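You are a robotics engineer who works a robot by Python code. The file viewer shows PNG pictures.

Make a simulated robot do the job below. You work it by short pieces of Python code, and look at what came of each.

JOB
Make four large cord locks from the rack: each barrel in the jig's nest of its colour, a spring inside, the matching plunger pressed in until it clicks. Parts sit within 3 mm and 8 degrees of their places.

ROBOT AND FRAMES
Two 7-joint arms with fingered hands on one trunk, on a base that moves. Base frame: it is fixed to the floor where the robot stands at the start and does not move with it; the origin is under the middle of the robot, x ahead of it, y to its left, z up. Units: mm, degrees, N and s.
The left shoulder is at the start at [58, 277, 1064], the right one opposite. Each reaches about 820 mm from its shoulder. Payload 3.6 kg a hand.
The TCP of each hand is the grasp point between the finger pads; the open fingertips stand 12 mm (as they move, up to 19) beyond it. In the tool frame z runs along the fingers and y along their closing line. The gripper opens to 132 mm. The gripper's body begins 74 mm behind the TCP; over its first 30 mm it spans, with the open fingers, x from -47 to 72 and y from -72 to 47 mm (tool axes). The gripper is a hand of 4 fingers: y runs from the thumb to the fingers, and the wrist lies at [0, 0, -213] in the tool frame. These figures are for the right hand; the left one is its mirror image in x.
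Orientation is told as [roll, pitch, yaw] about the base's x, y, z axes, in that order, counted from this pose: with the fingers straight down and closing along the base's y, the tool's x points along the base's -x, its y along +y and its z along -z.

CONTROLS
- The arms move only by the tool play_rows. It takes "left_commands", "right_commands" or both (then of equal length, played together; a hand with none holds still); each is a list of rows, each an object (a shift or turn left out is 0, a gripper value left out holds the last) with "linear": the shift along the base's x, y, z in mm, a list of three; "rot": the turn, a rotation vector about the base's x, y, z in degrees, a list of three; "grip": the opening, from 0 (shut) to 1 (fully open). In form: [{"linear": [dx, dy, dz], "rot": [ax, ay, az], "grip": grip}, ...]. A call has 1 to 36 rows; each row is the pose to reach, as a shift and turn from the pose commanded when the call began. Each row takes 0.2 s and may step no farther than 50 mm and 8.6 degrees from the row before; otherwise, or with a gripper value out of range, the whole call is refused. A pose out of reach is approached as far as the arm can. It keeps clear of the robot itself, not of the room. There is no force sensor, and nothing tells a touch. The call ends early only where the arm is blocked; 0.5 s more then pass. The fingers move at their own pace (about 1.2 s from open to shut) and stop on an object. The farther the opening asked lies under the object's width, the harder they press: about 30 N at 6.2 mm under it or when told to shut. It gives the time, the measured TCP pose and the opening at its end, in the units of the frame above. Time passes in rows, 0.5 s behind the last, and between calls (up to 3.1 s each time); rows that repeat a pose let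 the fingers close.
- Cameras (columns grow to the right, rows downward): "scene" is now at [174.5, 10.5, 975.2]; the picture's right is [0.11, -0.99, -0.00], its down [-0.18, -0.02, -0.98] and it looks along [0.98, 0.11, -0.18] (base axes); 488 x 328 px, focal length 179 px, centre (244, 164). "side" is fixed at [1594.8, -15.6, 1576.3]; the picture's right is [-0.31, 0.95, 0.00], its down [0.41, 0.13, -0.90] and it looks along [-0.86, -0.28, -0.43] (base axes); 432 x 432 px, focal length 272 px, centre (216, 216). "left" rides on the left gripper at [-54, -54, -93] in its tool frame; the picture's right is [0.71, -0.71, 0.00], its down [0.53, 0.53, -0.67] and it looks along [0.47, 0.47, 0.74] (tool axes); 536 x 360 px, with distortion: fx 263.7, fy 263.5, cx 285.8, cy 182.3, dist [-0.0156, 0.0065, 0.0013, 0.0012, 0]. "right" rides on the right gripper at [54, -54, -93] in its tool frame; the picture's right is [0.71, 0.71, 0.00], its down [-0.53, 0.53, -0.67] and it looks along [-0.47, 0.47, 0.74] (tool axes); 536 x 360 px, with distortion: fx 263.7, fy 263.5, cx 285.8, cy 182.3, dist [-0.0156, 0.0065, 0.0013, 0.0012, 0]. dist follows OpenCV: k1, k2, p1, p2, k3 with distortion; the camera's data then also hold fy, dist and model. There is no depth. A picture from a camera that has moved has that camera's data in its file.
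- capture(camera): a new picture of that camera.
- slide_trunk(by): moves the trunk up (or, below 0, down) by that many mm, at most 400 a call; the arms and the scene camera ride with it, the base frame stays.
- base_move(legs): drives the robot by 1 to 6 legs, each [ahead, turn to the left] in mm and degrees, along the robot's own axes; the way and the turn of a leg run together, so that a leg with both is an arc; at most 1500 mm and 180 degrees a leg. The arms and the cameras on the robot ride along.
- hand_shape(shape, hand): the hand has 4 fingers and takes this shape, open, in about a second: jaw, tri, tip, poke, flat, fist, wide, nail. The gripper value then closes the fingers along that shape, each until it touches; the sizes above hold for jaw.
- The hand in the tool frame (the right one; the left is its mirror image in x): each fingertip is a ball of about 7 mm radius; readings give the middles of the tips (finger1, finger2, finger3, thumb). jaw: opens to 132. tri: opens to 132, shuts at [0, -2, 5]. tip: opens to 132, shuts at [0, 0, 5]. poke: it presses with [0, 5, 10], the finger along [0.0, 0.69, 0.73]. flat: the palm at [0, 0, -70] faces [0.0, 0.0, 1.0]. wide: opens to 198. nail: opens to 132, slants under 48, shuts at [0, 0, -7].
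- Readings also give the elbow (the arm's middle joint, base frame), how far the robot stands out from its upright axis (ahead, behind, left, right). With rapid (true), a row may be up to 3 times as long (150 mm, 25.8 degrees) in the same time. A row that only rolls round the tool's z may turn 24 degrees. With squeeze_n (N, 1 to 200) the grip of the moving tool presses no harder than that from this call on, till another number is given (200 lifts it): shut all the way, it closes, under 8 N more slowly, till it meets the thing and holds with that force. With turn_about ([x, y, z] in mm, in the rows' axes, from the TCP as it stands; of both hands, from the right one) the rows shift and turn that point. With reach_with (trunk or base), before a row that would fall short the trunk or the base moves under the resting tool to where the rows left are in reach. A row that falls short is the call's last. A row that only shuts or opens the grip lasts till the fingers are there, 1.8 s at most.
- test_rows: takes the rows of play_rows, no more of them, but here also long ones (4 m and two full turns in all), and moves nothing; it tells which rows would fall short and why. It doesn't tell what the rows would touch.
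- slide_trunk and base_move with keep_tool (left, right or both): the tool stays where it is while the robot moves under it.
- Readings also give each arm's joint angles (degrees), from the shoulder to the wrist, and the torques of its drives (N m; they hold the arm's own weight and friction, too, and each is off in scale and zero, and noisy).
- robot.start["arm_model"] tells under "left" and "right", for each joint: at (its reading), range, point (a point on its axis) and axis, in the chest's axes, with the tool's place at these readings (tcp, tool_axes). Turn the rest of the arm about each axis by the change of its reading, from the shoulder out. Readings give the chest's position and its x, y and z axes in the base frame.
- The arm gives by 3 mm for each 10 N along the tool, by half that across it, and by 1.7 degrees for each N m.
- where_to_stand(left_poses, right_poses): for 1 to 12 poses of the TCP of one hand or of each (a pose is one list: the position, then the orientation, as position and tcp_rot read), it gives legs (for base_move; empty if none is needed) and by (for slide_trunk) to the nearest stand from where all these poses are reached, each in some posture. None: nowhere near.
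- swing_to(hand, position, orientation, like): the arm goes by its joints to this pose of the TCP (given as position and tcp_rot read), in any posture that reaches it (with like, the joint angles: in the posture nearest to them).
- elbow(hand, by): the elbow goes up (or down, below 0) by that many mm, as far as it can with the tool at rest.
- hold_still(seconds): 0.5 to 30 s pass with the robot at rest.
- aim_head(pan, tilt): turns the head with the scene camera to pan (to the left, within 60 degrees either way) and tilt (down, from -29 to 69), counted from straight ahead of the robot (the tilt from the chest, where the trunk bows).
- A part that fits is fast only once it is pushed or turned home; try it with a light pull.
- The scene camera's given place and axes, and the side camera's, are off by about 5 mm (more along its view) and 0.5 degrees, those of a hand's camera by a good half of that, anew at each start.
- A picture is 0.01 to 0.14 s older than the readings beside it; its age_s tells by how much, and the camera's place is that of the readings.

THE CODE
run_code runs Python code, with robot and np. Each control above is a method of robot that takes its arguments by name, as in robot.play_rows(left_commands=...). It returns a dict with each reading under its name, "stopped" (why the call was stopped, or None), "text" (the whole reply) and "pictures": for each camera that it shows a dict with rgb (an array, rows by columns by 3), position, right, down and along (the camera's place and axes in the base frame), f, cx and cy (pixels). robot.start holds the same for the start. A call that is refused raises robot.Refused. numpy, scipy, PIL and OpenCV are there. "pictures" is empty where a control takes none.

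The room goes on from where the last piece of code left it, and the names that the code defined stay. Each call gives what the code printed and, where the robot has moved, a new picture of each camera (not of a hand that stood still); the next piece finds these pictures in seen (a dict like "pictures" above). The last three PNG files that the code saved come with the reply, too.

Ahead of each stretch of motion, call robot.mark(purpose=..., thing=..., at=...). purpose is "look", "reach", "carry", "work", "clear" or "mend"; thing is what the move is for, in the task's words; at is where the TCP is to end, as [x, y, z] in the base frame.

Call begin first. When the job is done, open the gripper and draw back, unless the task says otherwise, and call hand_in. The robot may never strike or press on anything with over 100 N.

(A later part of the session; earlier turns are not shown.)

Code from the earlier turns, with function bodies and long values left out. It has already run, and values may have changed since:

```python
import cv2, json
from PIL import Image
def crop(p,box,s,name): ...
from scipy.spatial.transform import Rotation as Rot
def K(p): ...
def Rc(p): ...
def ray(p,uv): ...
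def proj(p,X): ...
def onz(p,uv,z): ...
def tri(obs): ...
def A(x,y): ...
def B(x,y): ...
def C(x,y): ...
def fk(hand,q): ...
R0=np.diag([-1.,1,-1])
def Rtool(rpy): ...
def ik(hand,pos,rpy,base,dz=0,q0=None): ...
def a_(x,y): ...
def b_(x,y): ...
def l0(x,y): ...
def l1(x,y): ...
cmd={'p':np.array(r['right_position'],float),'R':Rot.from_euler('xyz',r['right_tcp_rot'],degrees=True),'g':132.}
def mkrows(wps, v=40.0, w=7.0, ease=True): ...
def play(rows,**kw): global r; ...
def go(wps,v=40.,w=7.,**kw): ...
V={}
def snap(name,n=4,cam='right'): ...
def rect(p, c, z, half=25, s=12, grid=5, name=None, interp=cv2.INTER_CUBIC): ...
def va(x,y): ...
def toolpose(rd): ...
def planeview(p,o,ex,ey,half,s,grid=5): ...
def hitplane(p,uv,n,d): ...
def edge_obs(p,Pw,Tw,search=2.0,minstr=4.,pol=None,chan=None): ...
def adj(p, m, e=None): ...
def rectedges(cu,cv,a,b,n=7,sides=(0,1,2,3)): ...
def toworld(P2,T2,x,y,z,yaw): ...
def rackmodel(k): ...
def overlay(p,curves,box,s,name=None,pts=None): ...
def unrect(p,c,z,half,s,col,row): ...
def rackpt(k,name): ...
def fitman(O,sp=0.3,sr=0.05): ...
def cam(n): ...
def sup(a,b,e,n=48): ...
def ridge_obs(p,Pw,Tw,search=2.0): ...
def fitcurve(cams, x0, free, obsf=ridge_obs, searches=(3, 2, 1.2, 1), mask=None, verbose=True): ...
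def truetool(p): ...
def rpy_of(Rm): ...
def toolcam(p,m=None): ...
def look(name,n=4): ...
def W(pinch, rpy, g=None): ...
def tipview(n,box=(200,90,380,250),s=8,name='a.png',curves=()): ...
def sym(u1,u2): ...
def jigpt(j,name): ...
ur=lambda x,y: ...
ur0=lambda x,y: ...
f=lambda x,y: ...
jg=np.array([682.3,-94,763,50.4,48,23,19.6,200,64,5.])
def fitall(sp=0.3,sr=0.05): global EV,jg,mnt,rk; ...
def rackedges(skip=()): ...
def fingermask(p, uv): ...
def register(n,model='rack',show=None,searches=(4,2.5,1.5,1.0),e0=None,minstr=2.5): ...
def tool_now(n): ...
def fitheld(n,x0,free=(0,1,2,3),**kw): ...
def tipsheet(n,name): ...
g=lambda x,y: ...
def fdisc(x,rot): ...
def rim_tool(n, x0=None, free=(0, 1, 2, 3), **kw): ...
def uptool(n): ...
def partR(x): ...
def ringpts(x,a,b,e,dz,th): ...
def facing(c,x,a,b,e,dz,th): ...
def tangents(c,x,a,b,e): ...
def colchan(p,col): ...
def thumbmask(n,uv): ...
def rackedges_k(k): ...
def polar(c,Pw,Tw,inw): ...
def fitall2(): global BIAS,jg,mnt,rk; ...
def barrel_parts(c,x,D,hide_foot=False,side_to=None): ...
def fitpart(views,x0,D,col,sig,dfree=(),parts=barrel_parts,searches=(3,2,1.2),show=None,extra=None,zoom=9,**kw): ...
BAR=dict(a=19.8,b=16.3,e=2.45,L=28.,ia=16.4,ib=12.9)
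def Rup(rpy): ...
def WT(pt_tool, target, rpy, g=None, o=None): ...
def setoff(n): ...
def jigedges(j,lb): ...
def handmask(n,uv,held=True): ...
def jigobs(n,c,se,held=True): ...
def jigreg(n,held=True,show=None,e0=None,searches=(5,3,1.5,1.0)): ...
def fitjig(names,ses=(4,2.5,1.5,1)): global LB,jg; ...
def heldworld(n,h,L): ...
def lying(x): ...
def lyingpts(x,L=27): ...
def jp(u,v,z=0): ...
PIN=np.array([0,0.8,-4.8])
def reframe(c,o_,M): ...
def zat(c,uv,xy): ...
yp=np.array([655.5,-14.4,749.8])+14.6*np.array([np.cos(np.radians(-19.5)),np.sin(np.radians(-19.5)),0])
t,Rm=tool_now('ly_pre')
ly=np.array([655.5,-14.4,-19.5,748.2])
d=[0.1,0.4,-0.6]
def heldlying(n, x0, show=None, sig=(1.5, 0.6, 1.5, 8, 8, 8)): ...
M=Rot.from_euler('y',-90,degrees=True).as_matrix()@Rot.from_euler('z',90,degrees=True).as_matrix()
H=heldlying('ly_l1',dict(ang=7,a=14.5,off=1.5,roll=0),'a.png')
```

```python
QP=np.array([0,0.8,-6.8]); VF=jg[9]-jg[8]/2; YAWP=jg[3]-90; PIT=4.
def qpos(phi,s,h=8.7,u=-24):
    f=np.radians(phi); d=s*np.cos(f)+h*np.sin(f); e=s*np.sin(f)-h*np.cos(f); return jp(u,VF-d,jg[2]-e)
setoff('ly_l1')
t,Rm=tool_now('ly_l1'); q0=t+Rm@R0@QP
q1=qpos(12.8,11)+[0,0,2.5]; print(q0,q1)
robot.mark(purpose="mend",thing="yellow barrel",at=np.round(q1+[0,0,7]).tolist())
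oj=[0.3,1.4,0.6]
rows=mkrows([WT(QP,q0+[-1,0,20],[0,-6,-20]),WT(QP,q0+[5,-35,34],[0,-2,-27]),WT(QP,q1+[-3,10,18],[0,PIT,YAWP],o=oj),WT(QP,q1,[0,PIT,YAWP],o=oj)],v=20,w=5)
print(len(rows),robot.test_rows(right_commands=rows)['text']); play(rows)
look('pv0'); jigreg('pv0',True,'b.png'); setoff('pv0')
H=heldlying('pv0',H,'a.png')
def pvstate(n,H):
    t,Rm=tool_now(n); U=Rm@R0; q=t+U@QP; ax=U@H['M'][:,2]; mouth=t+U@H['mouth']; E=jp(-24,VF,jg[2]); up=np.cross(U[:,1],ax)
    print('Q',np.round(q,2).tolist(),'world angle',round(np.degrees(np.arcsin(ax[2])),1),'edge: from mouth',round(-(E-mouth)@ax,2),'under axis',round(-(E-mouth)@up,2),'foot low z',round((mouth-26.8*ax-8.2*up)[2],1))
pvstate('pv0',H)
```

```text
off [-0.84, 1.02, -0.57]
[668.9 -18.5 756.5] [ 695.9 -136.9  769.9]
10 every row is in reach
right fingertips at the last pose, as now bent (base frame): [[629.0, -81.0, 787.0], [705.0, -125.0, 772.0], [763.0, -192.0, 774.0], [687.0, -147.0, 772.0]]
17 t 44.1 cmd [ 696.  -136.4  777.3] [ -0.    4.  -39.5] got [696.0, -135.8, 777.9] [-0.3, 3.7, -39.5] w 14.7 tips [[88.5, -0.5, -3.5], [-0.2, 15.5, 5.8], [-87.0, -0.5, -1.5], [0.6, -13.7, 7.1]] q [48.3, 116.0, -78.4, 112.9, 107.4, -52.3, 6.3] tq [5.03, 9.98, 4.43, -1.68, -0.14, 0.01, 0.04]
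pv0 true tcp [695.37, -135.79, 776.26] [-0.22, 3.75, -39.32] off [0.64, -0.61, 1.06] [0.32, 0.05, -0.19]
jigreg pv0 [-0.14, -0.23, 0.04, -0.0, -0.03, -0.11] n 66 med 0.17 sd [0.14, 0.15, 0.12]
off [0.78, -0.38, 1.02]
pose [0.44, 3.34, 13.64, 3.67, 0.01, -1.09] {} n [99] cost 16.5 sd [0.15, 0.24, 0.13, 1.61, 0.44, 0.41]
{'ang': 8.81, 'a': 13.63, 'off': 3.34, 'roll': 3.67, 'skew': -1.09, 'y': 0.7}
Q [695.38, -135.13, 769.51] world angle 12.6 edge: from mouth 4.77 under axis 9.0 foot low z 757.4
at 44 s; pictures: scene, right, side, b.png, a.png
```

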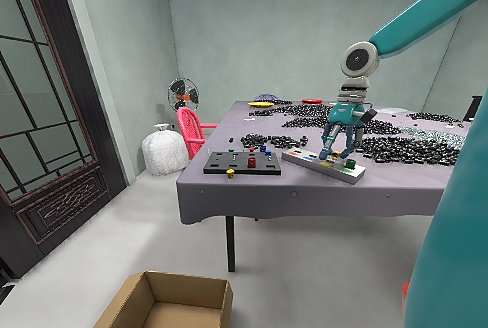

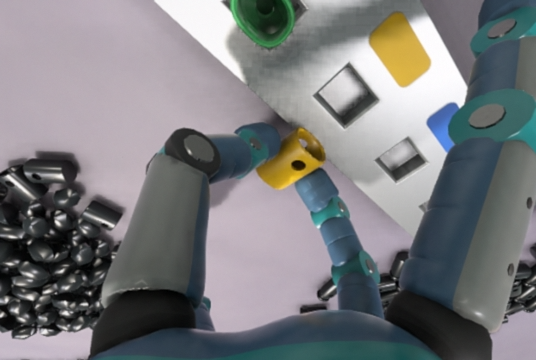

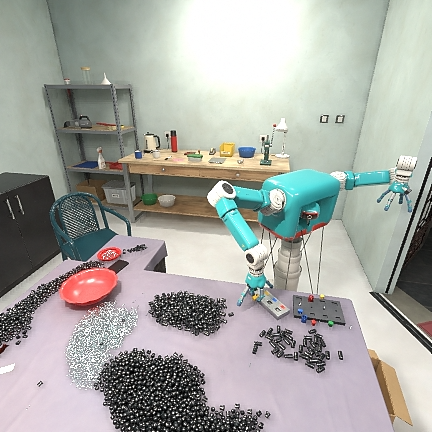

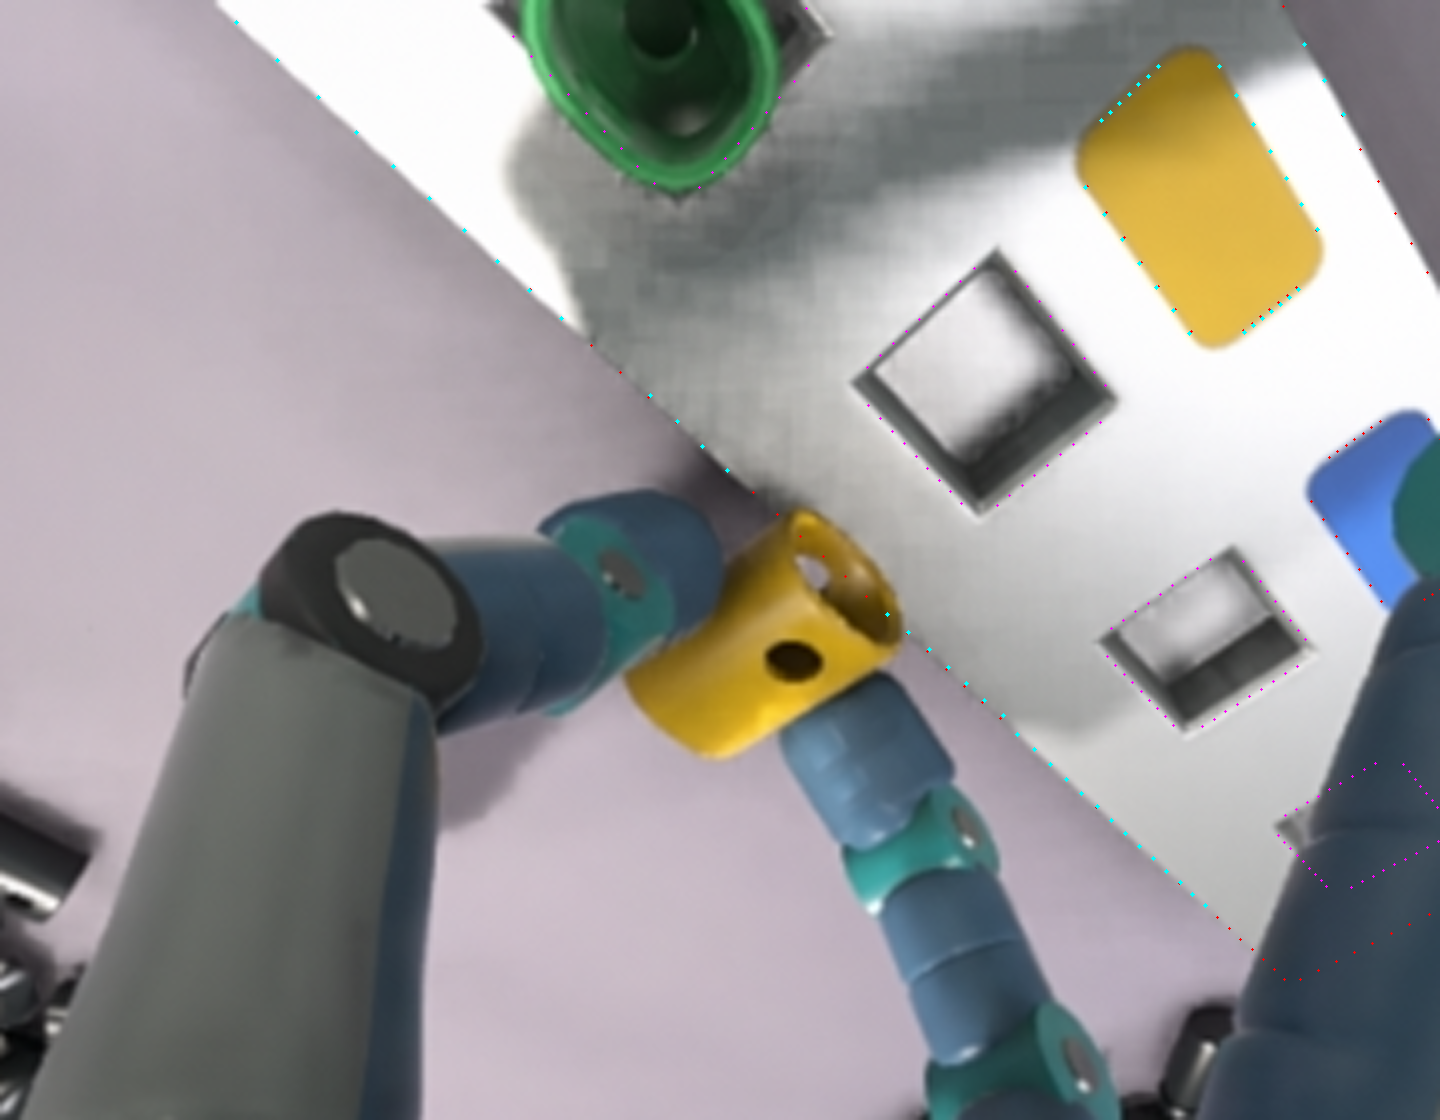

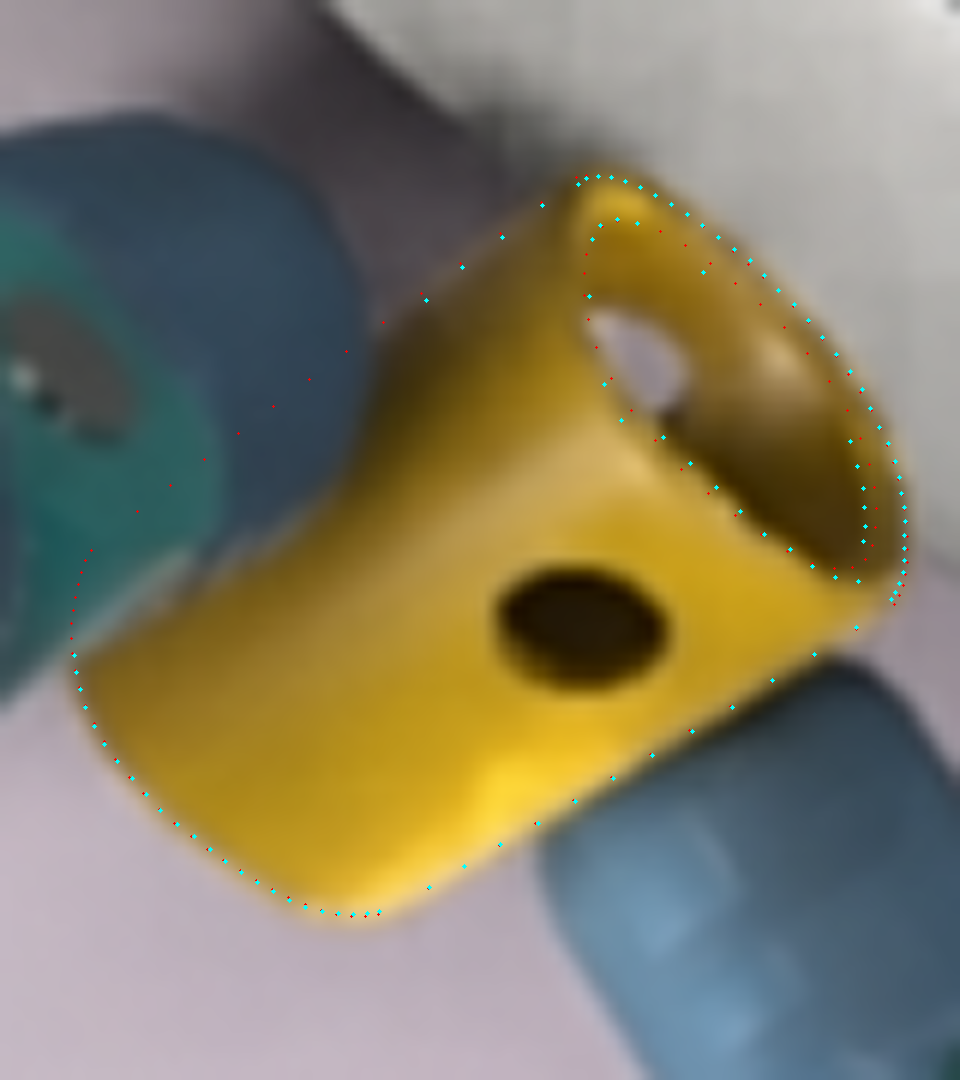

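```python
def rowsto(pts,pt_tool,rpy):
    rows=[]
    for P_ in pts:
        p_,_,_=WT(pt_tool,P_,rpy); rows.append({'linear':(p_-cmd['p']).tolist(),'rot':np.degrees((Rot.from_euler('xyz',rpy,degrees=True)*cmd['R'].inv()).as_rotvec()).tolist()})
    return rows
robot.mark(purpose="mend",thing="yellow barrel",at=np.round(qpos(38,11)+[0,0,7]).tolist())
play(rowsto([qpos(12.6,10.7)+[0,0,.7]]+[qpos(f,10.8) for f in (17,24,31,38)],QP,[0,PIT,YAWP]))
look('pv1'); jigreg('pv1',True); 
H1=heldlying('pv1',{**H,'ang':32,'off':2,'a':14},'a.png'); pvstate('pv1',H1)
```

```text
18 t 45.4 cmd [ 697.4 -139.   769.4] [ -0.    4.  -39.5] got [697.7, -139.6, 771.1] [-0.1, 4.2, -39.4] w 14.7 tips [[88.5, -0.5, -3.5], [-0.3, 15.5, 4.1], [-87.0, -0.5, -1.5], [0.0, -14.1, 5.0]] q [47.5, 115.7, -79.2, 112.4, 107.7, -50.7, 5.2] tq [4.94, 9.91, 3.89, -1.57, 0.2, 0.04, -0.03]
pv1 true tcp [696.74, -139.3, 771.02] [0.02, 4.07, -39.43] off [0.68, 0.34, -1.63] [-0.06, -0.04, -0.07]
jigreg pv1 [-0.46, -0.04, -1.34, -0.01, -0.01, -0.02] n 52 med 0.24 sd [0.14, 0.15, 0.15]
pose [0.34, 3.46, 12.9, 0.8, -3.72, -1.61] {} n [105] cost 15.0 sd [0.17, 0.19, 0.24, 1.21, 0.29, 0.36]
{'ang': 28.28, 'a': 13.09, 'off': 2.61, 'roll': 0.8, 'skew': -1.6, 'y': 0.71}
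Q [696.42, -138.41, 762.9] world angle 32.3 edge: from mouth 2.99 under axis 7.94 foot low z 748.4
at 45 s; pictures: scene, right, side, a.png
```

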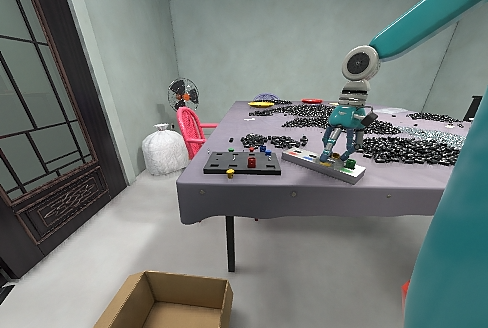

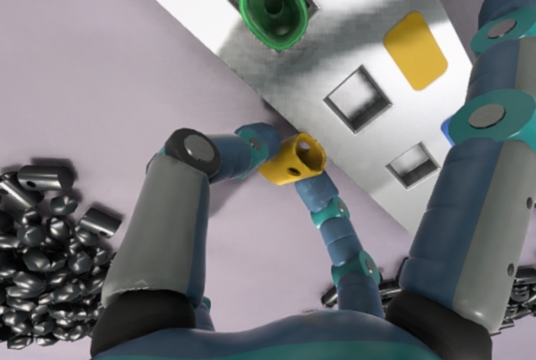

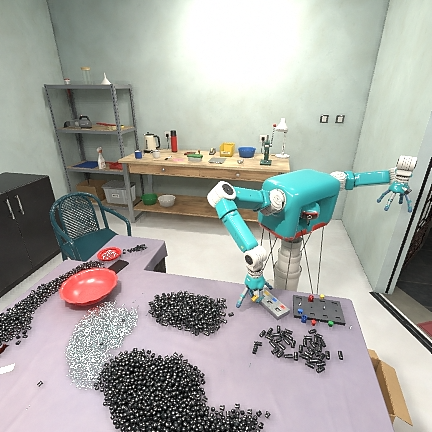

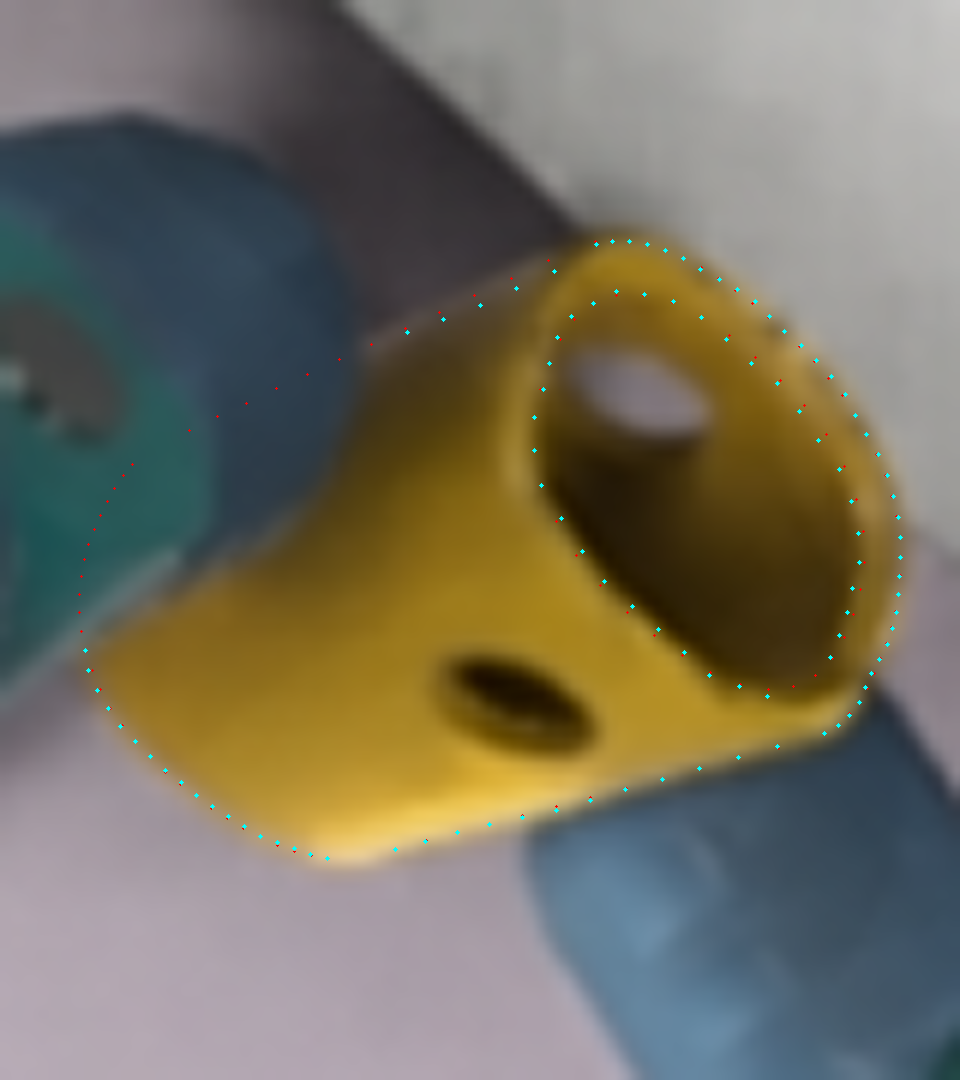

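```python
setoff('pv1')
robot.mark(purpose="mend",thing="yellow barrel",at=np.round(qpos(60,10.3,8.6)+[0,0,7]).tolist())
play(rowsto([qpos(f,s,8.6) for f,s in ((39,10.6),(46,10.5),(53,10.4),(60,10.3))],QP,[0,PIT,YAWP]))
look('pv2'); jigreg('pv2',True); 
H2=heldlying('pv2',{**H1,'ang':55},'a.png'); pvstate('pv2',H2)
```

```text
off [1.14, 0.38, -0.29]
19 t 46.4 cmd [ 696.8 -137.4  763.3] [ -0.    4.  -39.5] got [697.7, -138.6, 763.8] [0.0, 4.2, -39.4] w 14.6 tips [[88.5, -0.5, -3.5], [-0.3, 15.5, 4.1], [-87.0, -0.5, -1.5], [0.1, -12.9, 6.3]] q [47.1, 114.7, -79.4, 111.8, 107.3, -50.0, 5.5] tq [5.26, 9.66, 3.94, -1.78, -0.02, 0.04, -0.05]
pv2 true tcp [697.95, -137.06, 762.77] [0.06, 4.18, -39.45] off [-1.15, -0.32, 0.49] [-0.16, -0.1, -0.04]
jigreg pv2 [-1.1, -0.98, 0.91, 0.0, -0.01, -0.02] n 47 med 0.13 sd [0.13, 0.14, 0.15]
pose [0.1, 2.38, 12.76, 2.66, -2.06, -2.89] {} n [86] cost 13.1 sd [0.21, 0.08, 0.38, 1.28, 0.33, 0.78]
{'ang': 52.93, 'a': 12.82, 'off': 1.91, 'roll': 2.66, 'skew': -2.88, 'y': 0.75}
Q [696.99, -137.1, 756.9] world angle 57.0 edge: from mouth 3.2 under axis 8.32 foot low z 741.7
at 46 s; pictures: scene, right, side, a.png
```

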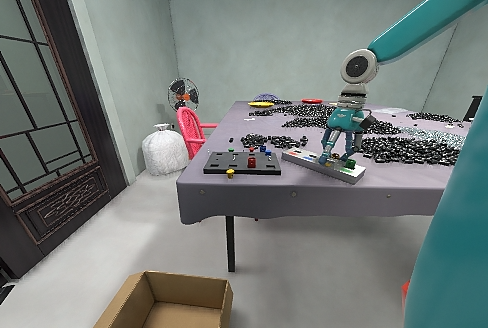

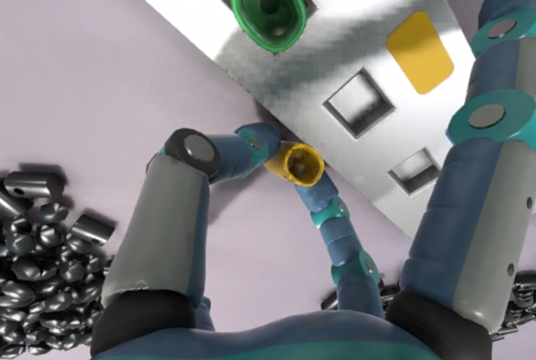

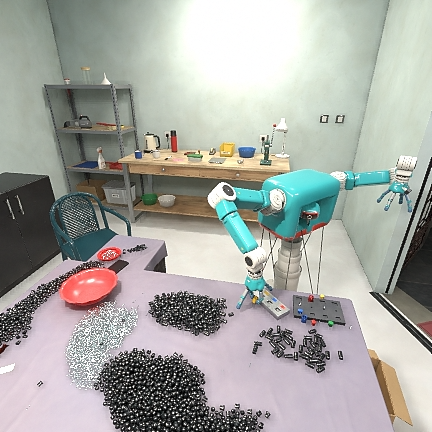

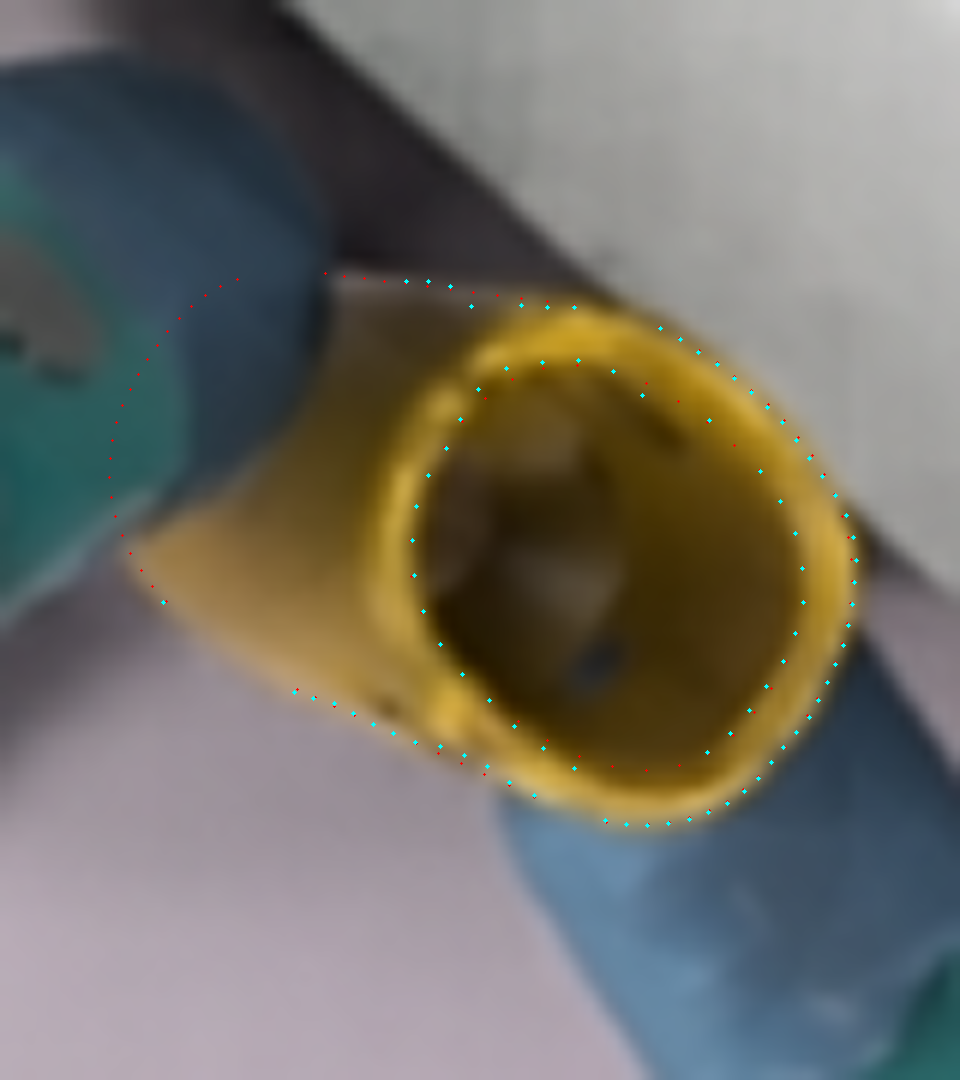

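```python
setoff('pv2')
robot.mark(purpose="mend",thing="yellow barrel",at=np.round(qpos(81,8.2,8.8)+[0,0,7]).tolist())
play(rowsto([qpos(56,9.7,9.5),qpos(56,8.0,9.3)]+[qpos(f,8.2,8.8) for f in (62,69,75,81)],QP,[0,PIT,YAWP]))
look('pv3'); jigreg('pv3',True); 
H3=heldlying('pv3',{**H2,'ang':75},'a.png'); pvstate('pv3',H3)
```

```text
off [-0.05, 0.66, -0.42]
20 t 48.0 cmd [ 693.6 -135.4  761. ] [ -0.    4.  -39.5] got [692.7, -137.7, 761.8] [0.0, 4.1, -39.5] w 13.8 tips [[88.5, -0.5, -3.5], [-0.5, 12.8, 5.1], [-87.0, -0.5, -1.5], [-0.3, -13.1, 4.8]] q [46.8, 114.7, -79.4, 112.8, 106.4, -49.4, 6.6] tq [5.6, 10.17, 4.26, -1.81, 0.04, -0.06, 0.0]
pv3 true tcp [692.84, -136.92, 760.93] [0.06, 4.1, -39.43] off [0.76, 1.48, 0.11] [-0.11, -0.04, -0.06]
jigreg pv3 [-0.48, -0.0, -0.37, -0.01, -0.02, 0.03] n 39 med 0.1 sd [0.12, 0.14, 0.11]
pose [0.41, -0.06, 14.25, -2.52, 5.7, -1.45] {} n [69] cost 11.1 sd [0.3, 0.14, 0.52, 2.02, 1.28, 0.85]
{'ang': 80.7, 'a': 14.17, 'off': 1.36, 'roll': -2.52, 'skew': -1.44, 'y': 0.76}
Q [692.49, -135.99, 753.78] world angle 84.6 edge: from mouth 7.74 under axis 7.73 foot low z 742.4
at 48 s; pictures: scene, right, side, a.png
```

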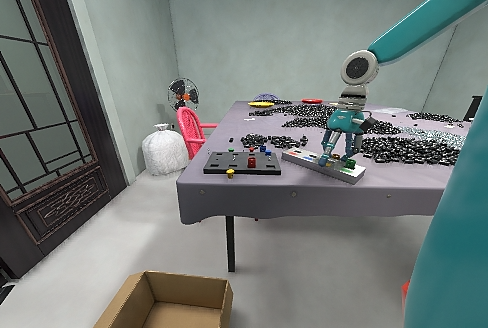

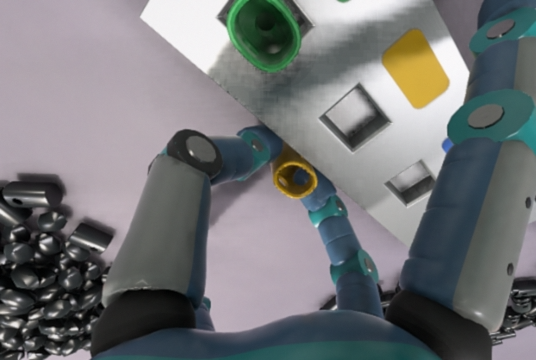

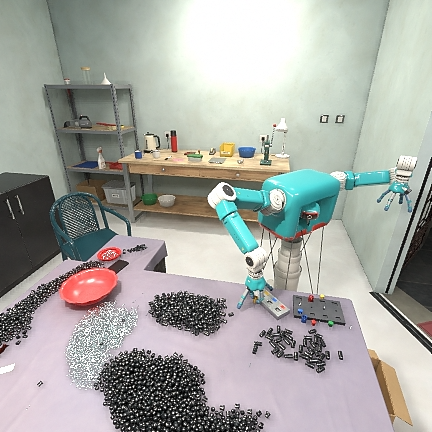

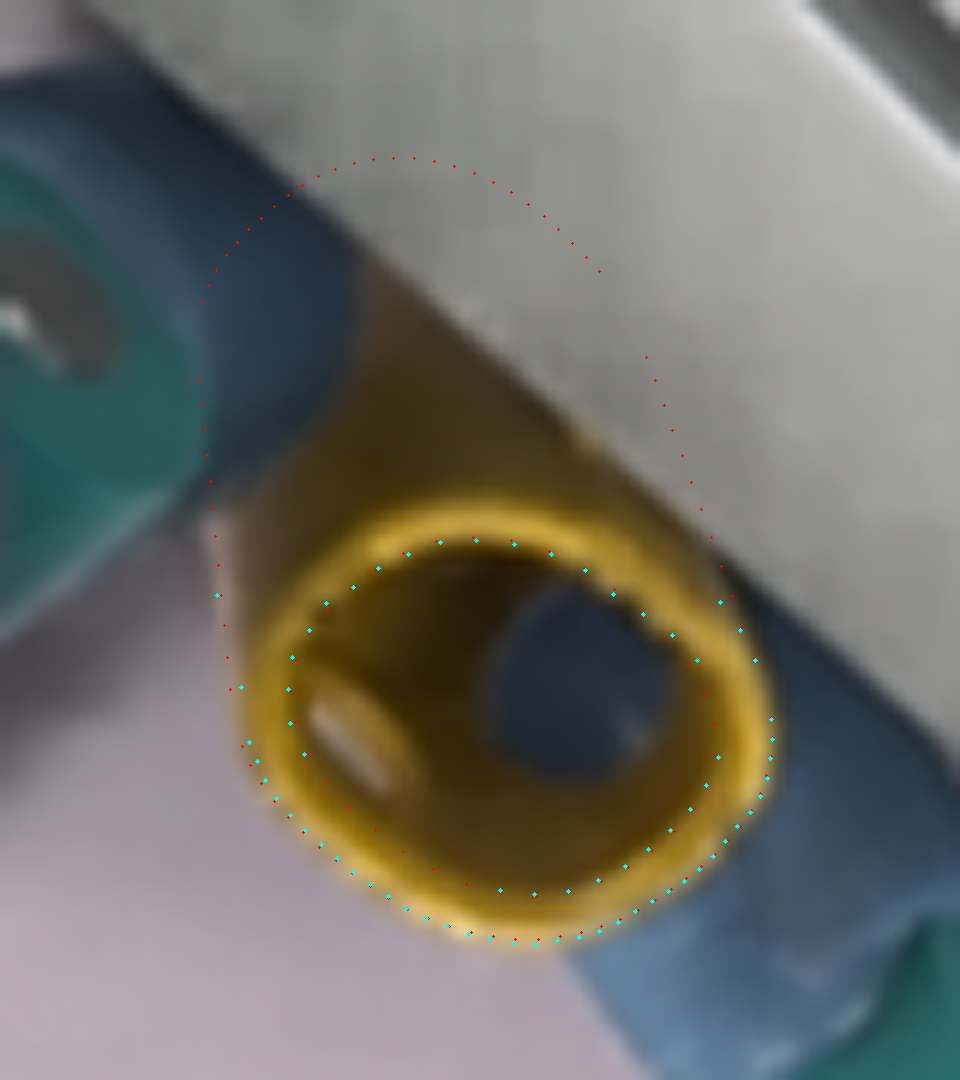

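```python
r=robot.hold_still(seconds=0.6); print(r['right_gripper_width'],r['right_fingertips'])
look('pv4')
Image.fromarray(np.hstack([cv2.resize(V[n]['rgb'][120:215,245:335],None,fx=6,fy=6,interpolation=cv2.INTER_CUBIC) for n in ('pv2','pv3','pv4')])).save('a.png')
```

```text
13.4 [[88.5, -0.5, -3.5], [-0.2, 13.6, 4.8], [-87.0, -0.5, -1.5], [-0.3, -13.1, 4.8]]
pv4 true tcp [692.98, -136.94, 761.06] [0.08, 4.09, -39.45] off [0.62, 1.5, -0.02] [-0.12, -0.02, -0.04]
at 49 s; pictures: scene, side, a.png
```

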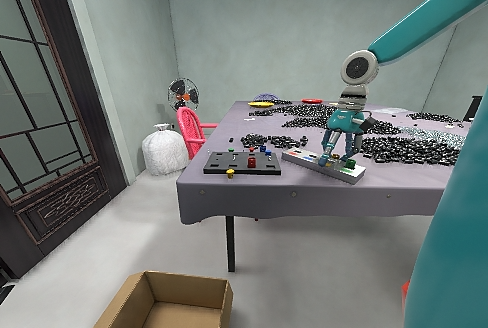

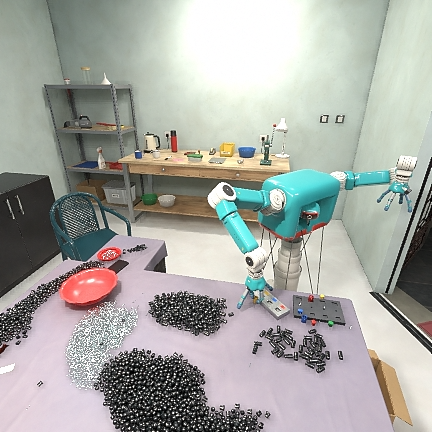

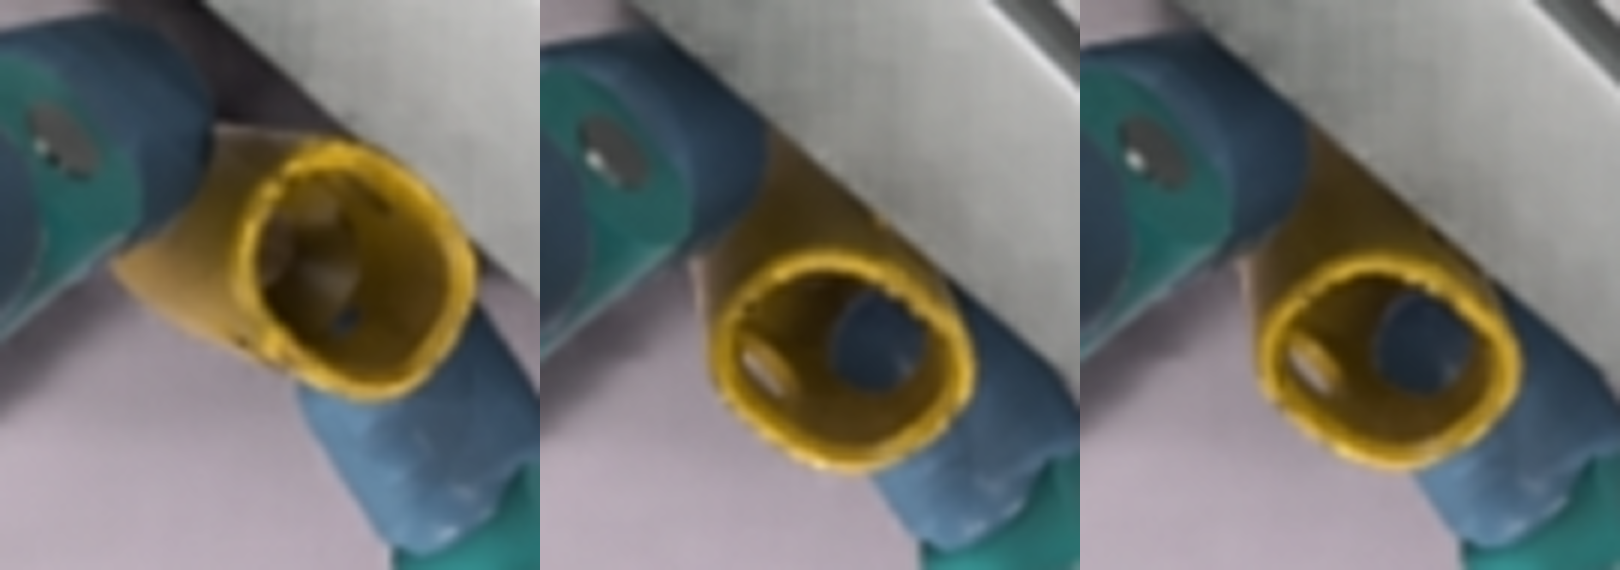

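```python
setoff('pv3')
t,Rm=tool_now('pv3'); q0=t+Rm@R0@QP; back=jp(0,-1)-jp(0,0)
footT=H3['mouth']-26.8*H3['M'][:,2]; nY=jigpt(jg,'Y'); print(footT,nY)
robot.mark(purpose="carry",thing="yellow barrel",at=[666,-112,787])
rows=mkrows([WT(QP,q0+2.5*back+[0,0,4],[0,4.5,YAWP]),WT(QP,q0+2.5*back+[0,0,20],[0,7,YAWP]),WT(footT,nY+26*back+[0,0,9],[0,9,YAWP]),WT(footT,nY+[0,0,5.5],[0,9,YAWP])],v=11,w=3)
print(len(rows)); play(rows)
look('y2_hov'); jigreg('y2_hov',True,'b.png'); setoff('y2_hov')
H4=heldlying('y2_hov',H3,'a.png')
def lyworld(n,H):
    t,Rm=tool_now(n); U=Rm@R0; M=U@H['M']; mouth=t+U@H['mouth']; ft=mouth-26.3*M[:,2]
    print('foot',np.round(ft,2).tolist(),'top',np.round(mouth,2).tolist(),'yaw',round(np.degrees(np.arctan2(M[1,0],M[0,0])),1),'axis',np.round(M[:,2],3).tolist()); return ft,mouth,M
lyworld('y2_hov',H4);
```

```text
off [1.24, 1.48, 0.47]
[  0.7   1.9 -17.5] [ 666.3 -112.5  761.4]
8
21 t 50.6 cmd [ 667.9 -113.7  784.7] [ -0.    9.  -39.5] got [668.2, -115.1, 785.4] [0.0, 8.8, -39.6] w 13.4 tips [[85.9, -0.1, -2.3], [-0.2, 13.6, 4.8], [-87.0, -0.5, -1.5], [-0.3, -13.1, 4.8]] q [48.3, 116.8, -76.9, 116.7, 112.1, -51.7, 6.5] tq [6.21, 10.44, 4.44, -1.76, 0.05, -0.17, -0.01]
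y2_hov true tcp [666.58, -114.8, 783.76] [-0.18, 8.82, -39.56] off [1.3, 1.06, 0.96] [0.25, 0.03, 0.03]
jigreg y2_hov [-0.02, 1.11, 0.52, -0.06, -0.02, -0.03] n 139 med 0.25 sd [0.14, 0.14, 0.1]
off [1.33, -0.05, 0.44]
pose [1.15, 2.11, 13.12, -2.3, -4.9, -0.62] {} n [95] cost 26.5 sd [0.24, 0.16, 0.35, 1.21, 0.33, 0.64]
{'ang': 75.8, 'a': 13.24, 'off': 0.98, 'roll': -2.3, 'skew': -0.62, 'y': 1.29}
foot [667.56, -111.71, 766.45] top [665.53, -110.29, 792.63] yaw 48.2 axis [-0.077, 0.054, 0.996]
at 51 s; pictures: scene, right, side, b.png, a.png
```

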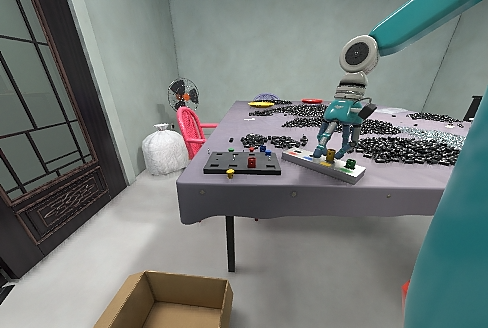

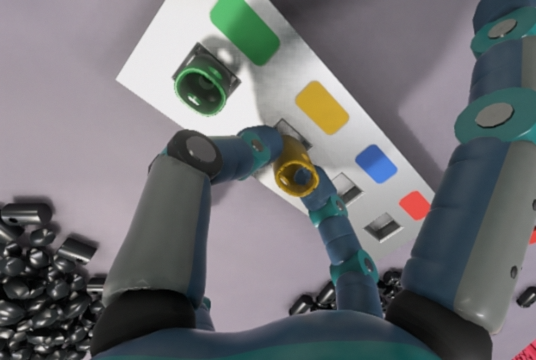

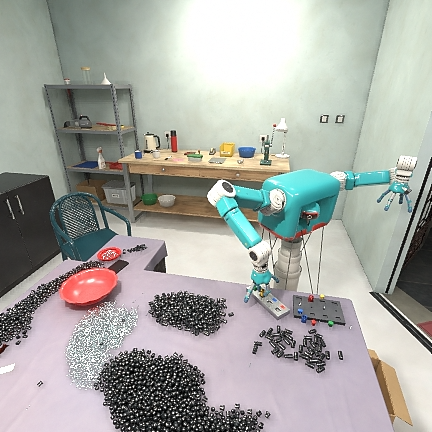

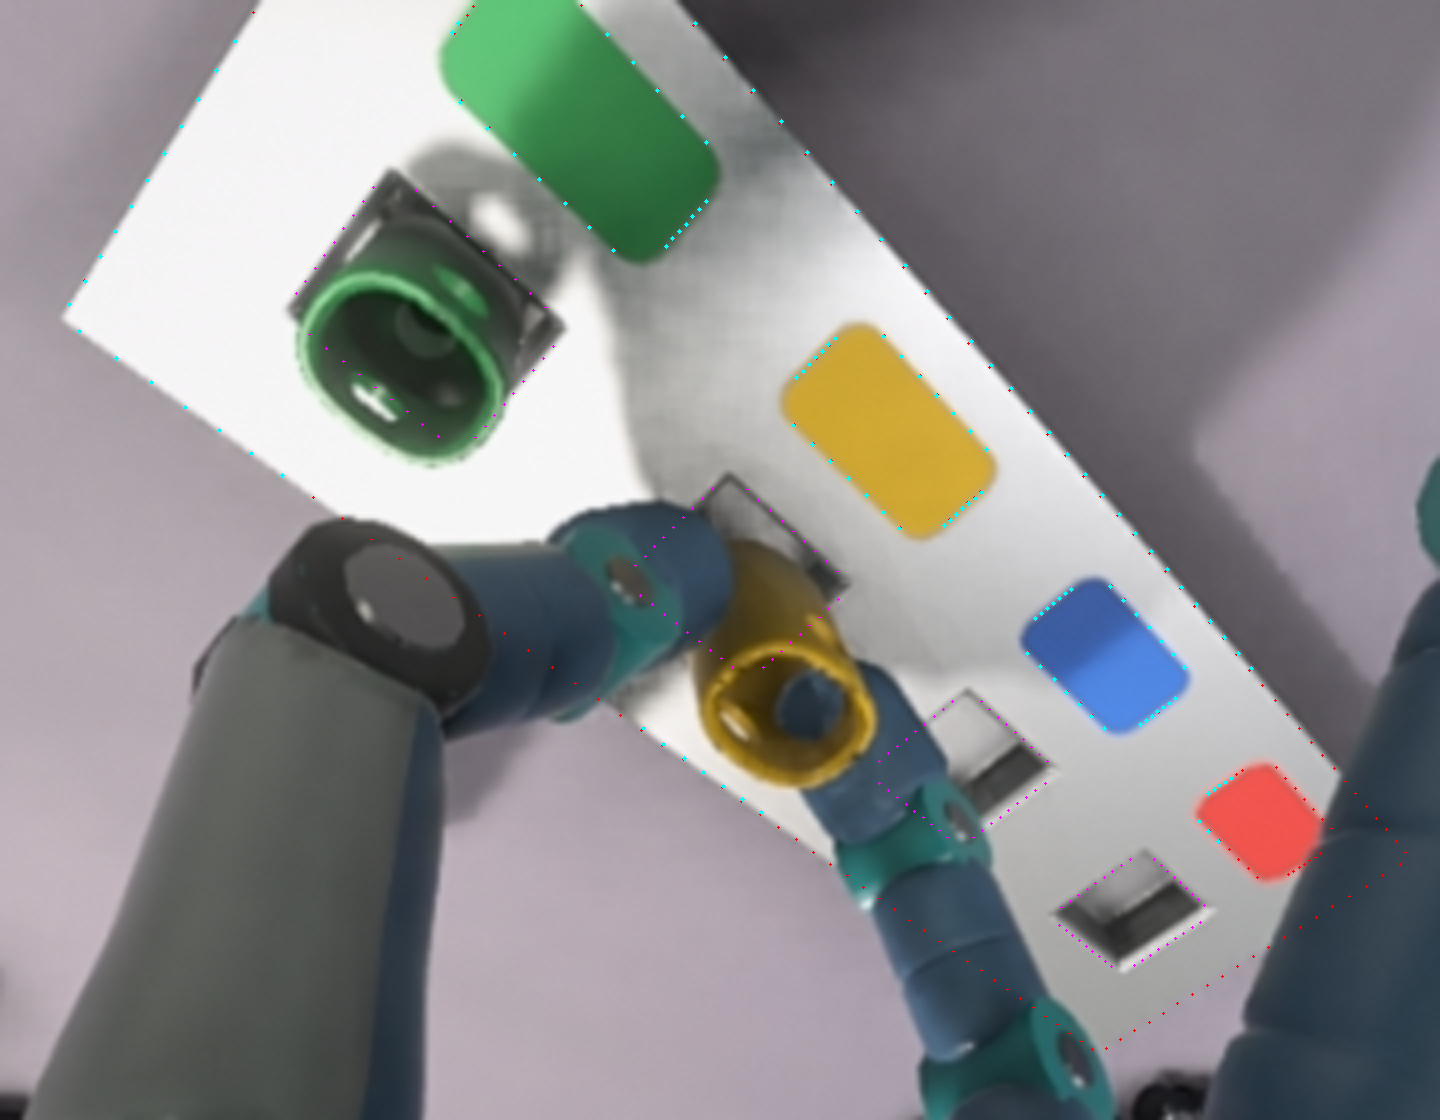

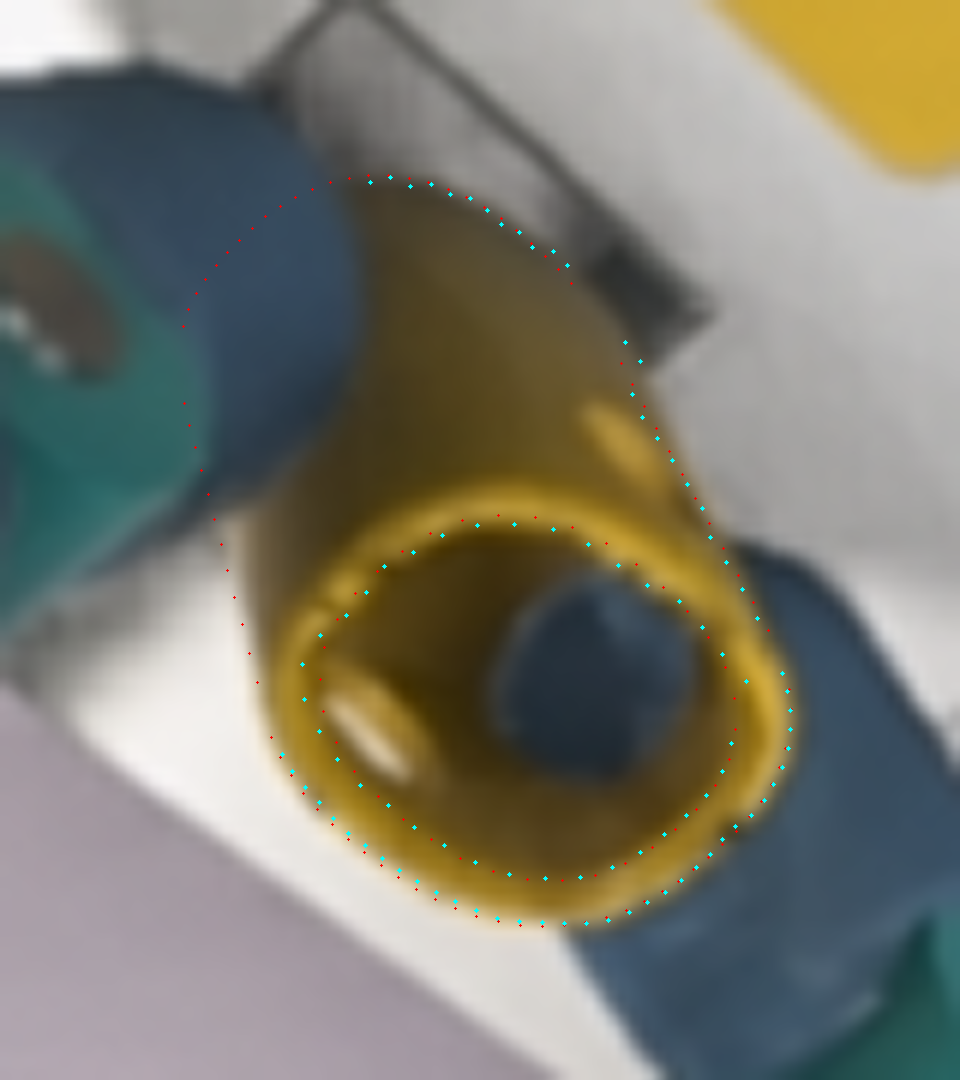

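```python
def heldl2(n,H,sy=1.5,L=26.3,show=None,hide=False):
    M=H['M']; c=reframe(uptool(n),H['mouth'],M)
    x,D=fitpart([(c,lambda uv:thumbmask(n,uv))],np.zeros(6),{**BAR,'L':L},'Y',[sy,sy,sy,6,6,6],show=show,zoom=12,searches=(2.5,1.5,1.2),hide_foot=hide,side_to=14 if hide else None)
    o=dict(H); o['mouth']=H['mouth']+M@x[:3]; o['M']=M@partR(x); print('mouth in tool',o['mouth'],'axis',np.round(o['M'][:,2],3).tolist()); return o
for sy in (0.3,1,3):
    H5=heldl2('y2_hov',H4,sy,show='a.png'); lyworld('y2_hov',H5)
```

```text
pose [0.32, -0.08, -0.34, 0.06, 0.05, 0.83] {} n [94] cost 19.7 sd [0.14, 0.08, 0.21, 1.34, 0.31, 0.5]
mouth in tool [-4.   2.3  7.5] axis [-0.244, 0.004, 0.97]
foot [667.59, -111.81, 766.12] top [665.83, -110.13, 792.3] yaw 48.2 axis [-0.067, 0.064, 0.996]
pose [0.9, -0.35, -1.29, -0.09, 0.66, 0.3] {} n [97] cost 16.9 sd [0.2, 0.1, 0.32, 1.14, 0.33, 0.5]
mouth in tool [-3.5  2.8  6.7] axis [-0.234, -0.006, 0.972]
foot [668.21, -111.24, 765.18] top [666.49, -109.93, 791.39] yaw 48.1 axis [-0.065, 0.05, 0.997]
pose [1.07, -0.45, -1.59, 0.24, 1.02, 0.0] {} n [96] cost 15.2 sd [0.21, 0.11, 0.34, 1.15, 0.33, 0.5]
mouth in tool [-3.3  3.   6.4] axis [-0.228, -0.012, 0.974]
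foot [668.39, -110.98, 764.88] top [666.7, -109.88, 791.1] yaw 48.4 axis [-0.064, 0.042, 0.997]
at 51 s; pictures: a.png
```

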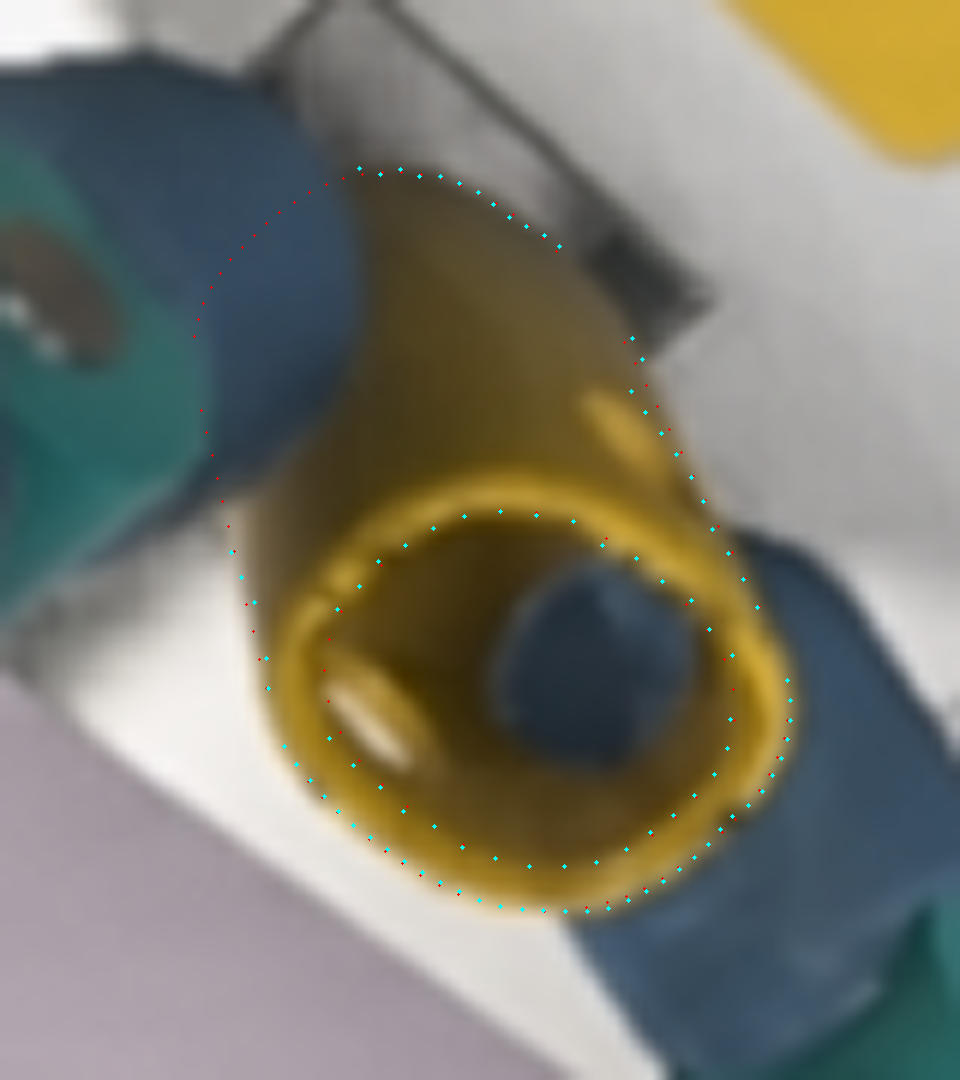

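```python
H5=heldl2('y2_hov',H4,0.55); lyworld('y2_hov',H5)
footT=H5['mouth']-26.3*H5['M'][:,2]
robot.mark(purpose="carry",thing="yellow barrel",at=[666,-114,773])
rp=[0,13.4,YAWP+1.2]
rows=rowsto([nY+[0.6,0.4,4.5]],footT,[0,11.5,YAWP+0.6])+rowsto([nY+[0,0,z] for z in (3.5,1.5,-1,-4,-7)],footT,rp)
play(rows)
look('y2_in'); jigreg('y2_in',True,'b.png'); setoff('y2_in')
H6=heldl2('y2_in',H5,0.55,show='a.png',hide=True); lyworld('y2_in',H6);
```

```text
pose [0.63, -0.22, -0.86, -0.33, 0.43, 0.48] {} n [97] cost 19.2 sd [0.18, 0.09, 0.28, 1.18, 0.32, 0.49]
mouth in tool [-3.7  2.6  7. ] axis [-0.238, -0.003, 0.971]
foot [667.92, -111.46, 765.6] top [666.18, -110.02, 791.81] yaw 47.8 axis [-0.066, 0.055, 0.996]
22 t 52.0 cmd [ 667.4 -115.8  773.4] [  0.   13.4 -38.3] got [667.4, -116.9, 774.3] [0.1, 13.3, -38.3] w 13.5 tips [[85.9, -0.1, -2.3], [-0.2, 13.6, 4.8], [-87.0, -0.5, -1.5], [-0.3, -13.1, 4.8]] q [47.6, 115.6, -79.3, 113.1, 119.1, -50.2, -2.6] tq [4.64, 8.82, 3.89, -2.26, -0.17, 0.26, 0.01]
y2_in true tcp [666.84, -117.08, 774.7] [0.04, 13.3, -38.35] off [0.54, 1.32, -1.3] [0.03, 0.1, 0.06]
jigreg y2_in [-0.64, 1.04, -1.06, -0.1, -0.02, -0.0] n 137 med 0.3 sd [0.14, 0.13, 0.09]
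off [1.18, 0.28, -0.23]
pose [0.31, -0.56, -0.5, 0.68, 0.88, -0.48] {} n [90] cost 14.5 sd [0.23, 0.11, 0.39, 1.48, 0.6, 0.77]
mouth in tool [-3.1  2.9  6.7] axis [-0.223, -0.012, 0.975]
foot [666.91, -112.52, 754.56] top [666.85, -112.9, 780.86] yaw 49.6 axis [-0.002, -0.014, 1.0]
at 52 s; pictures: scene, right, side, b.png, a.png
```

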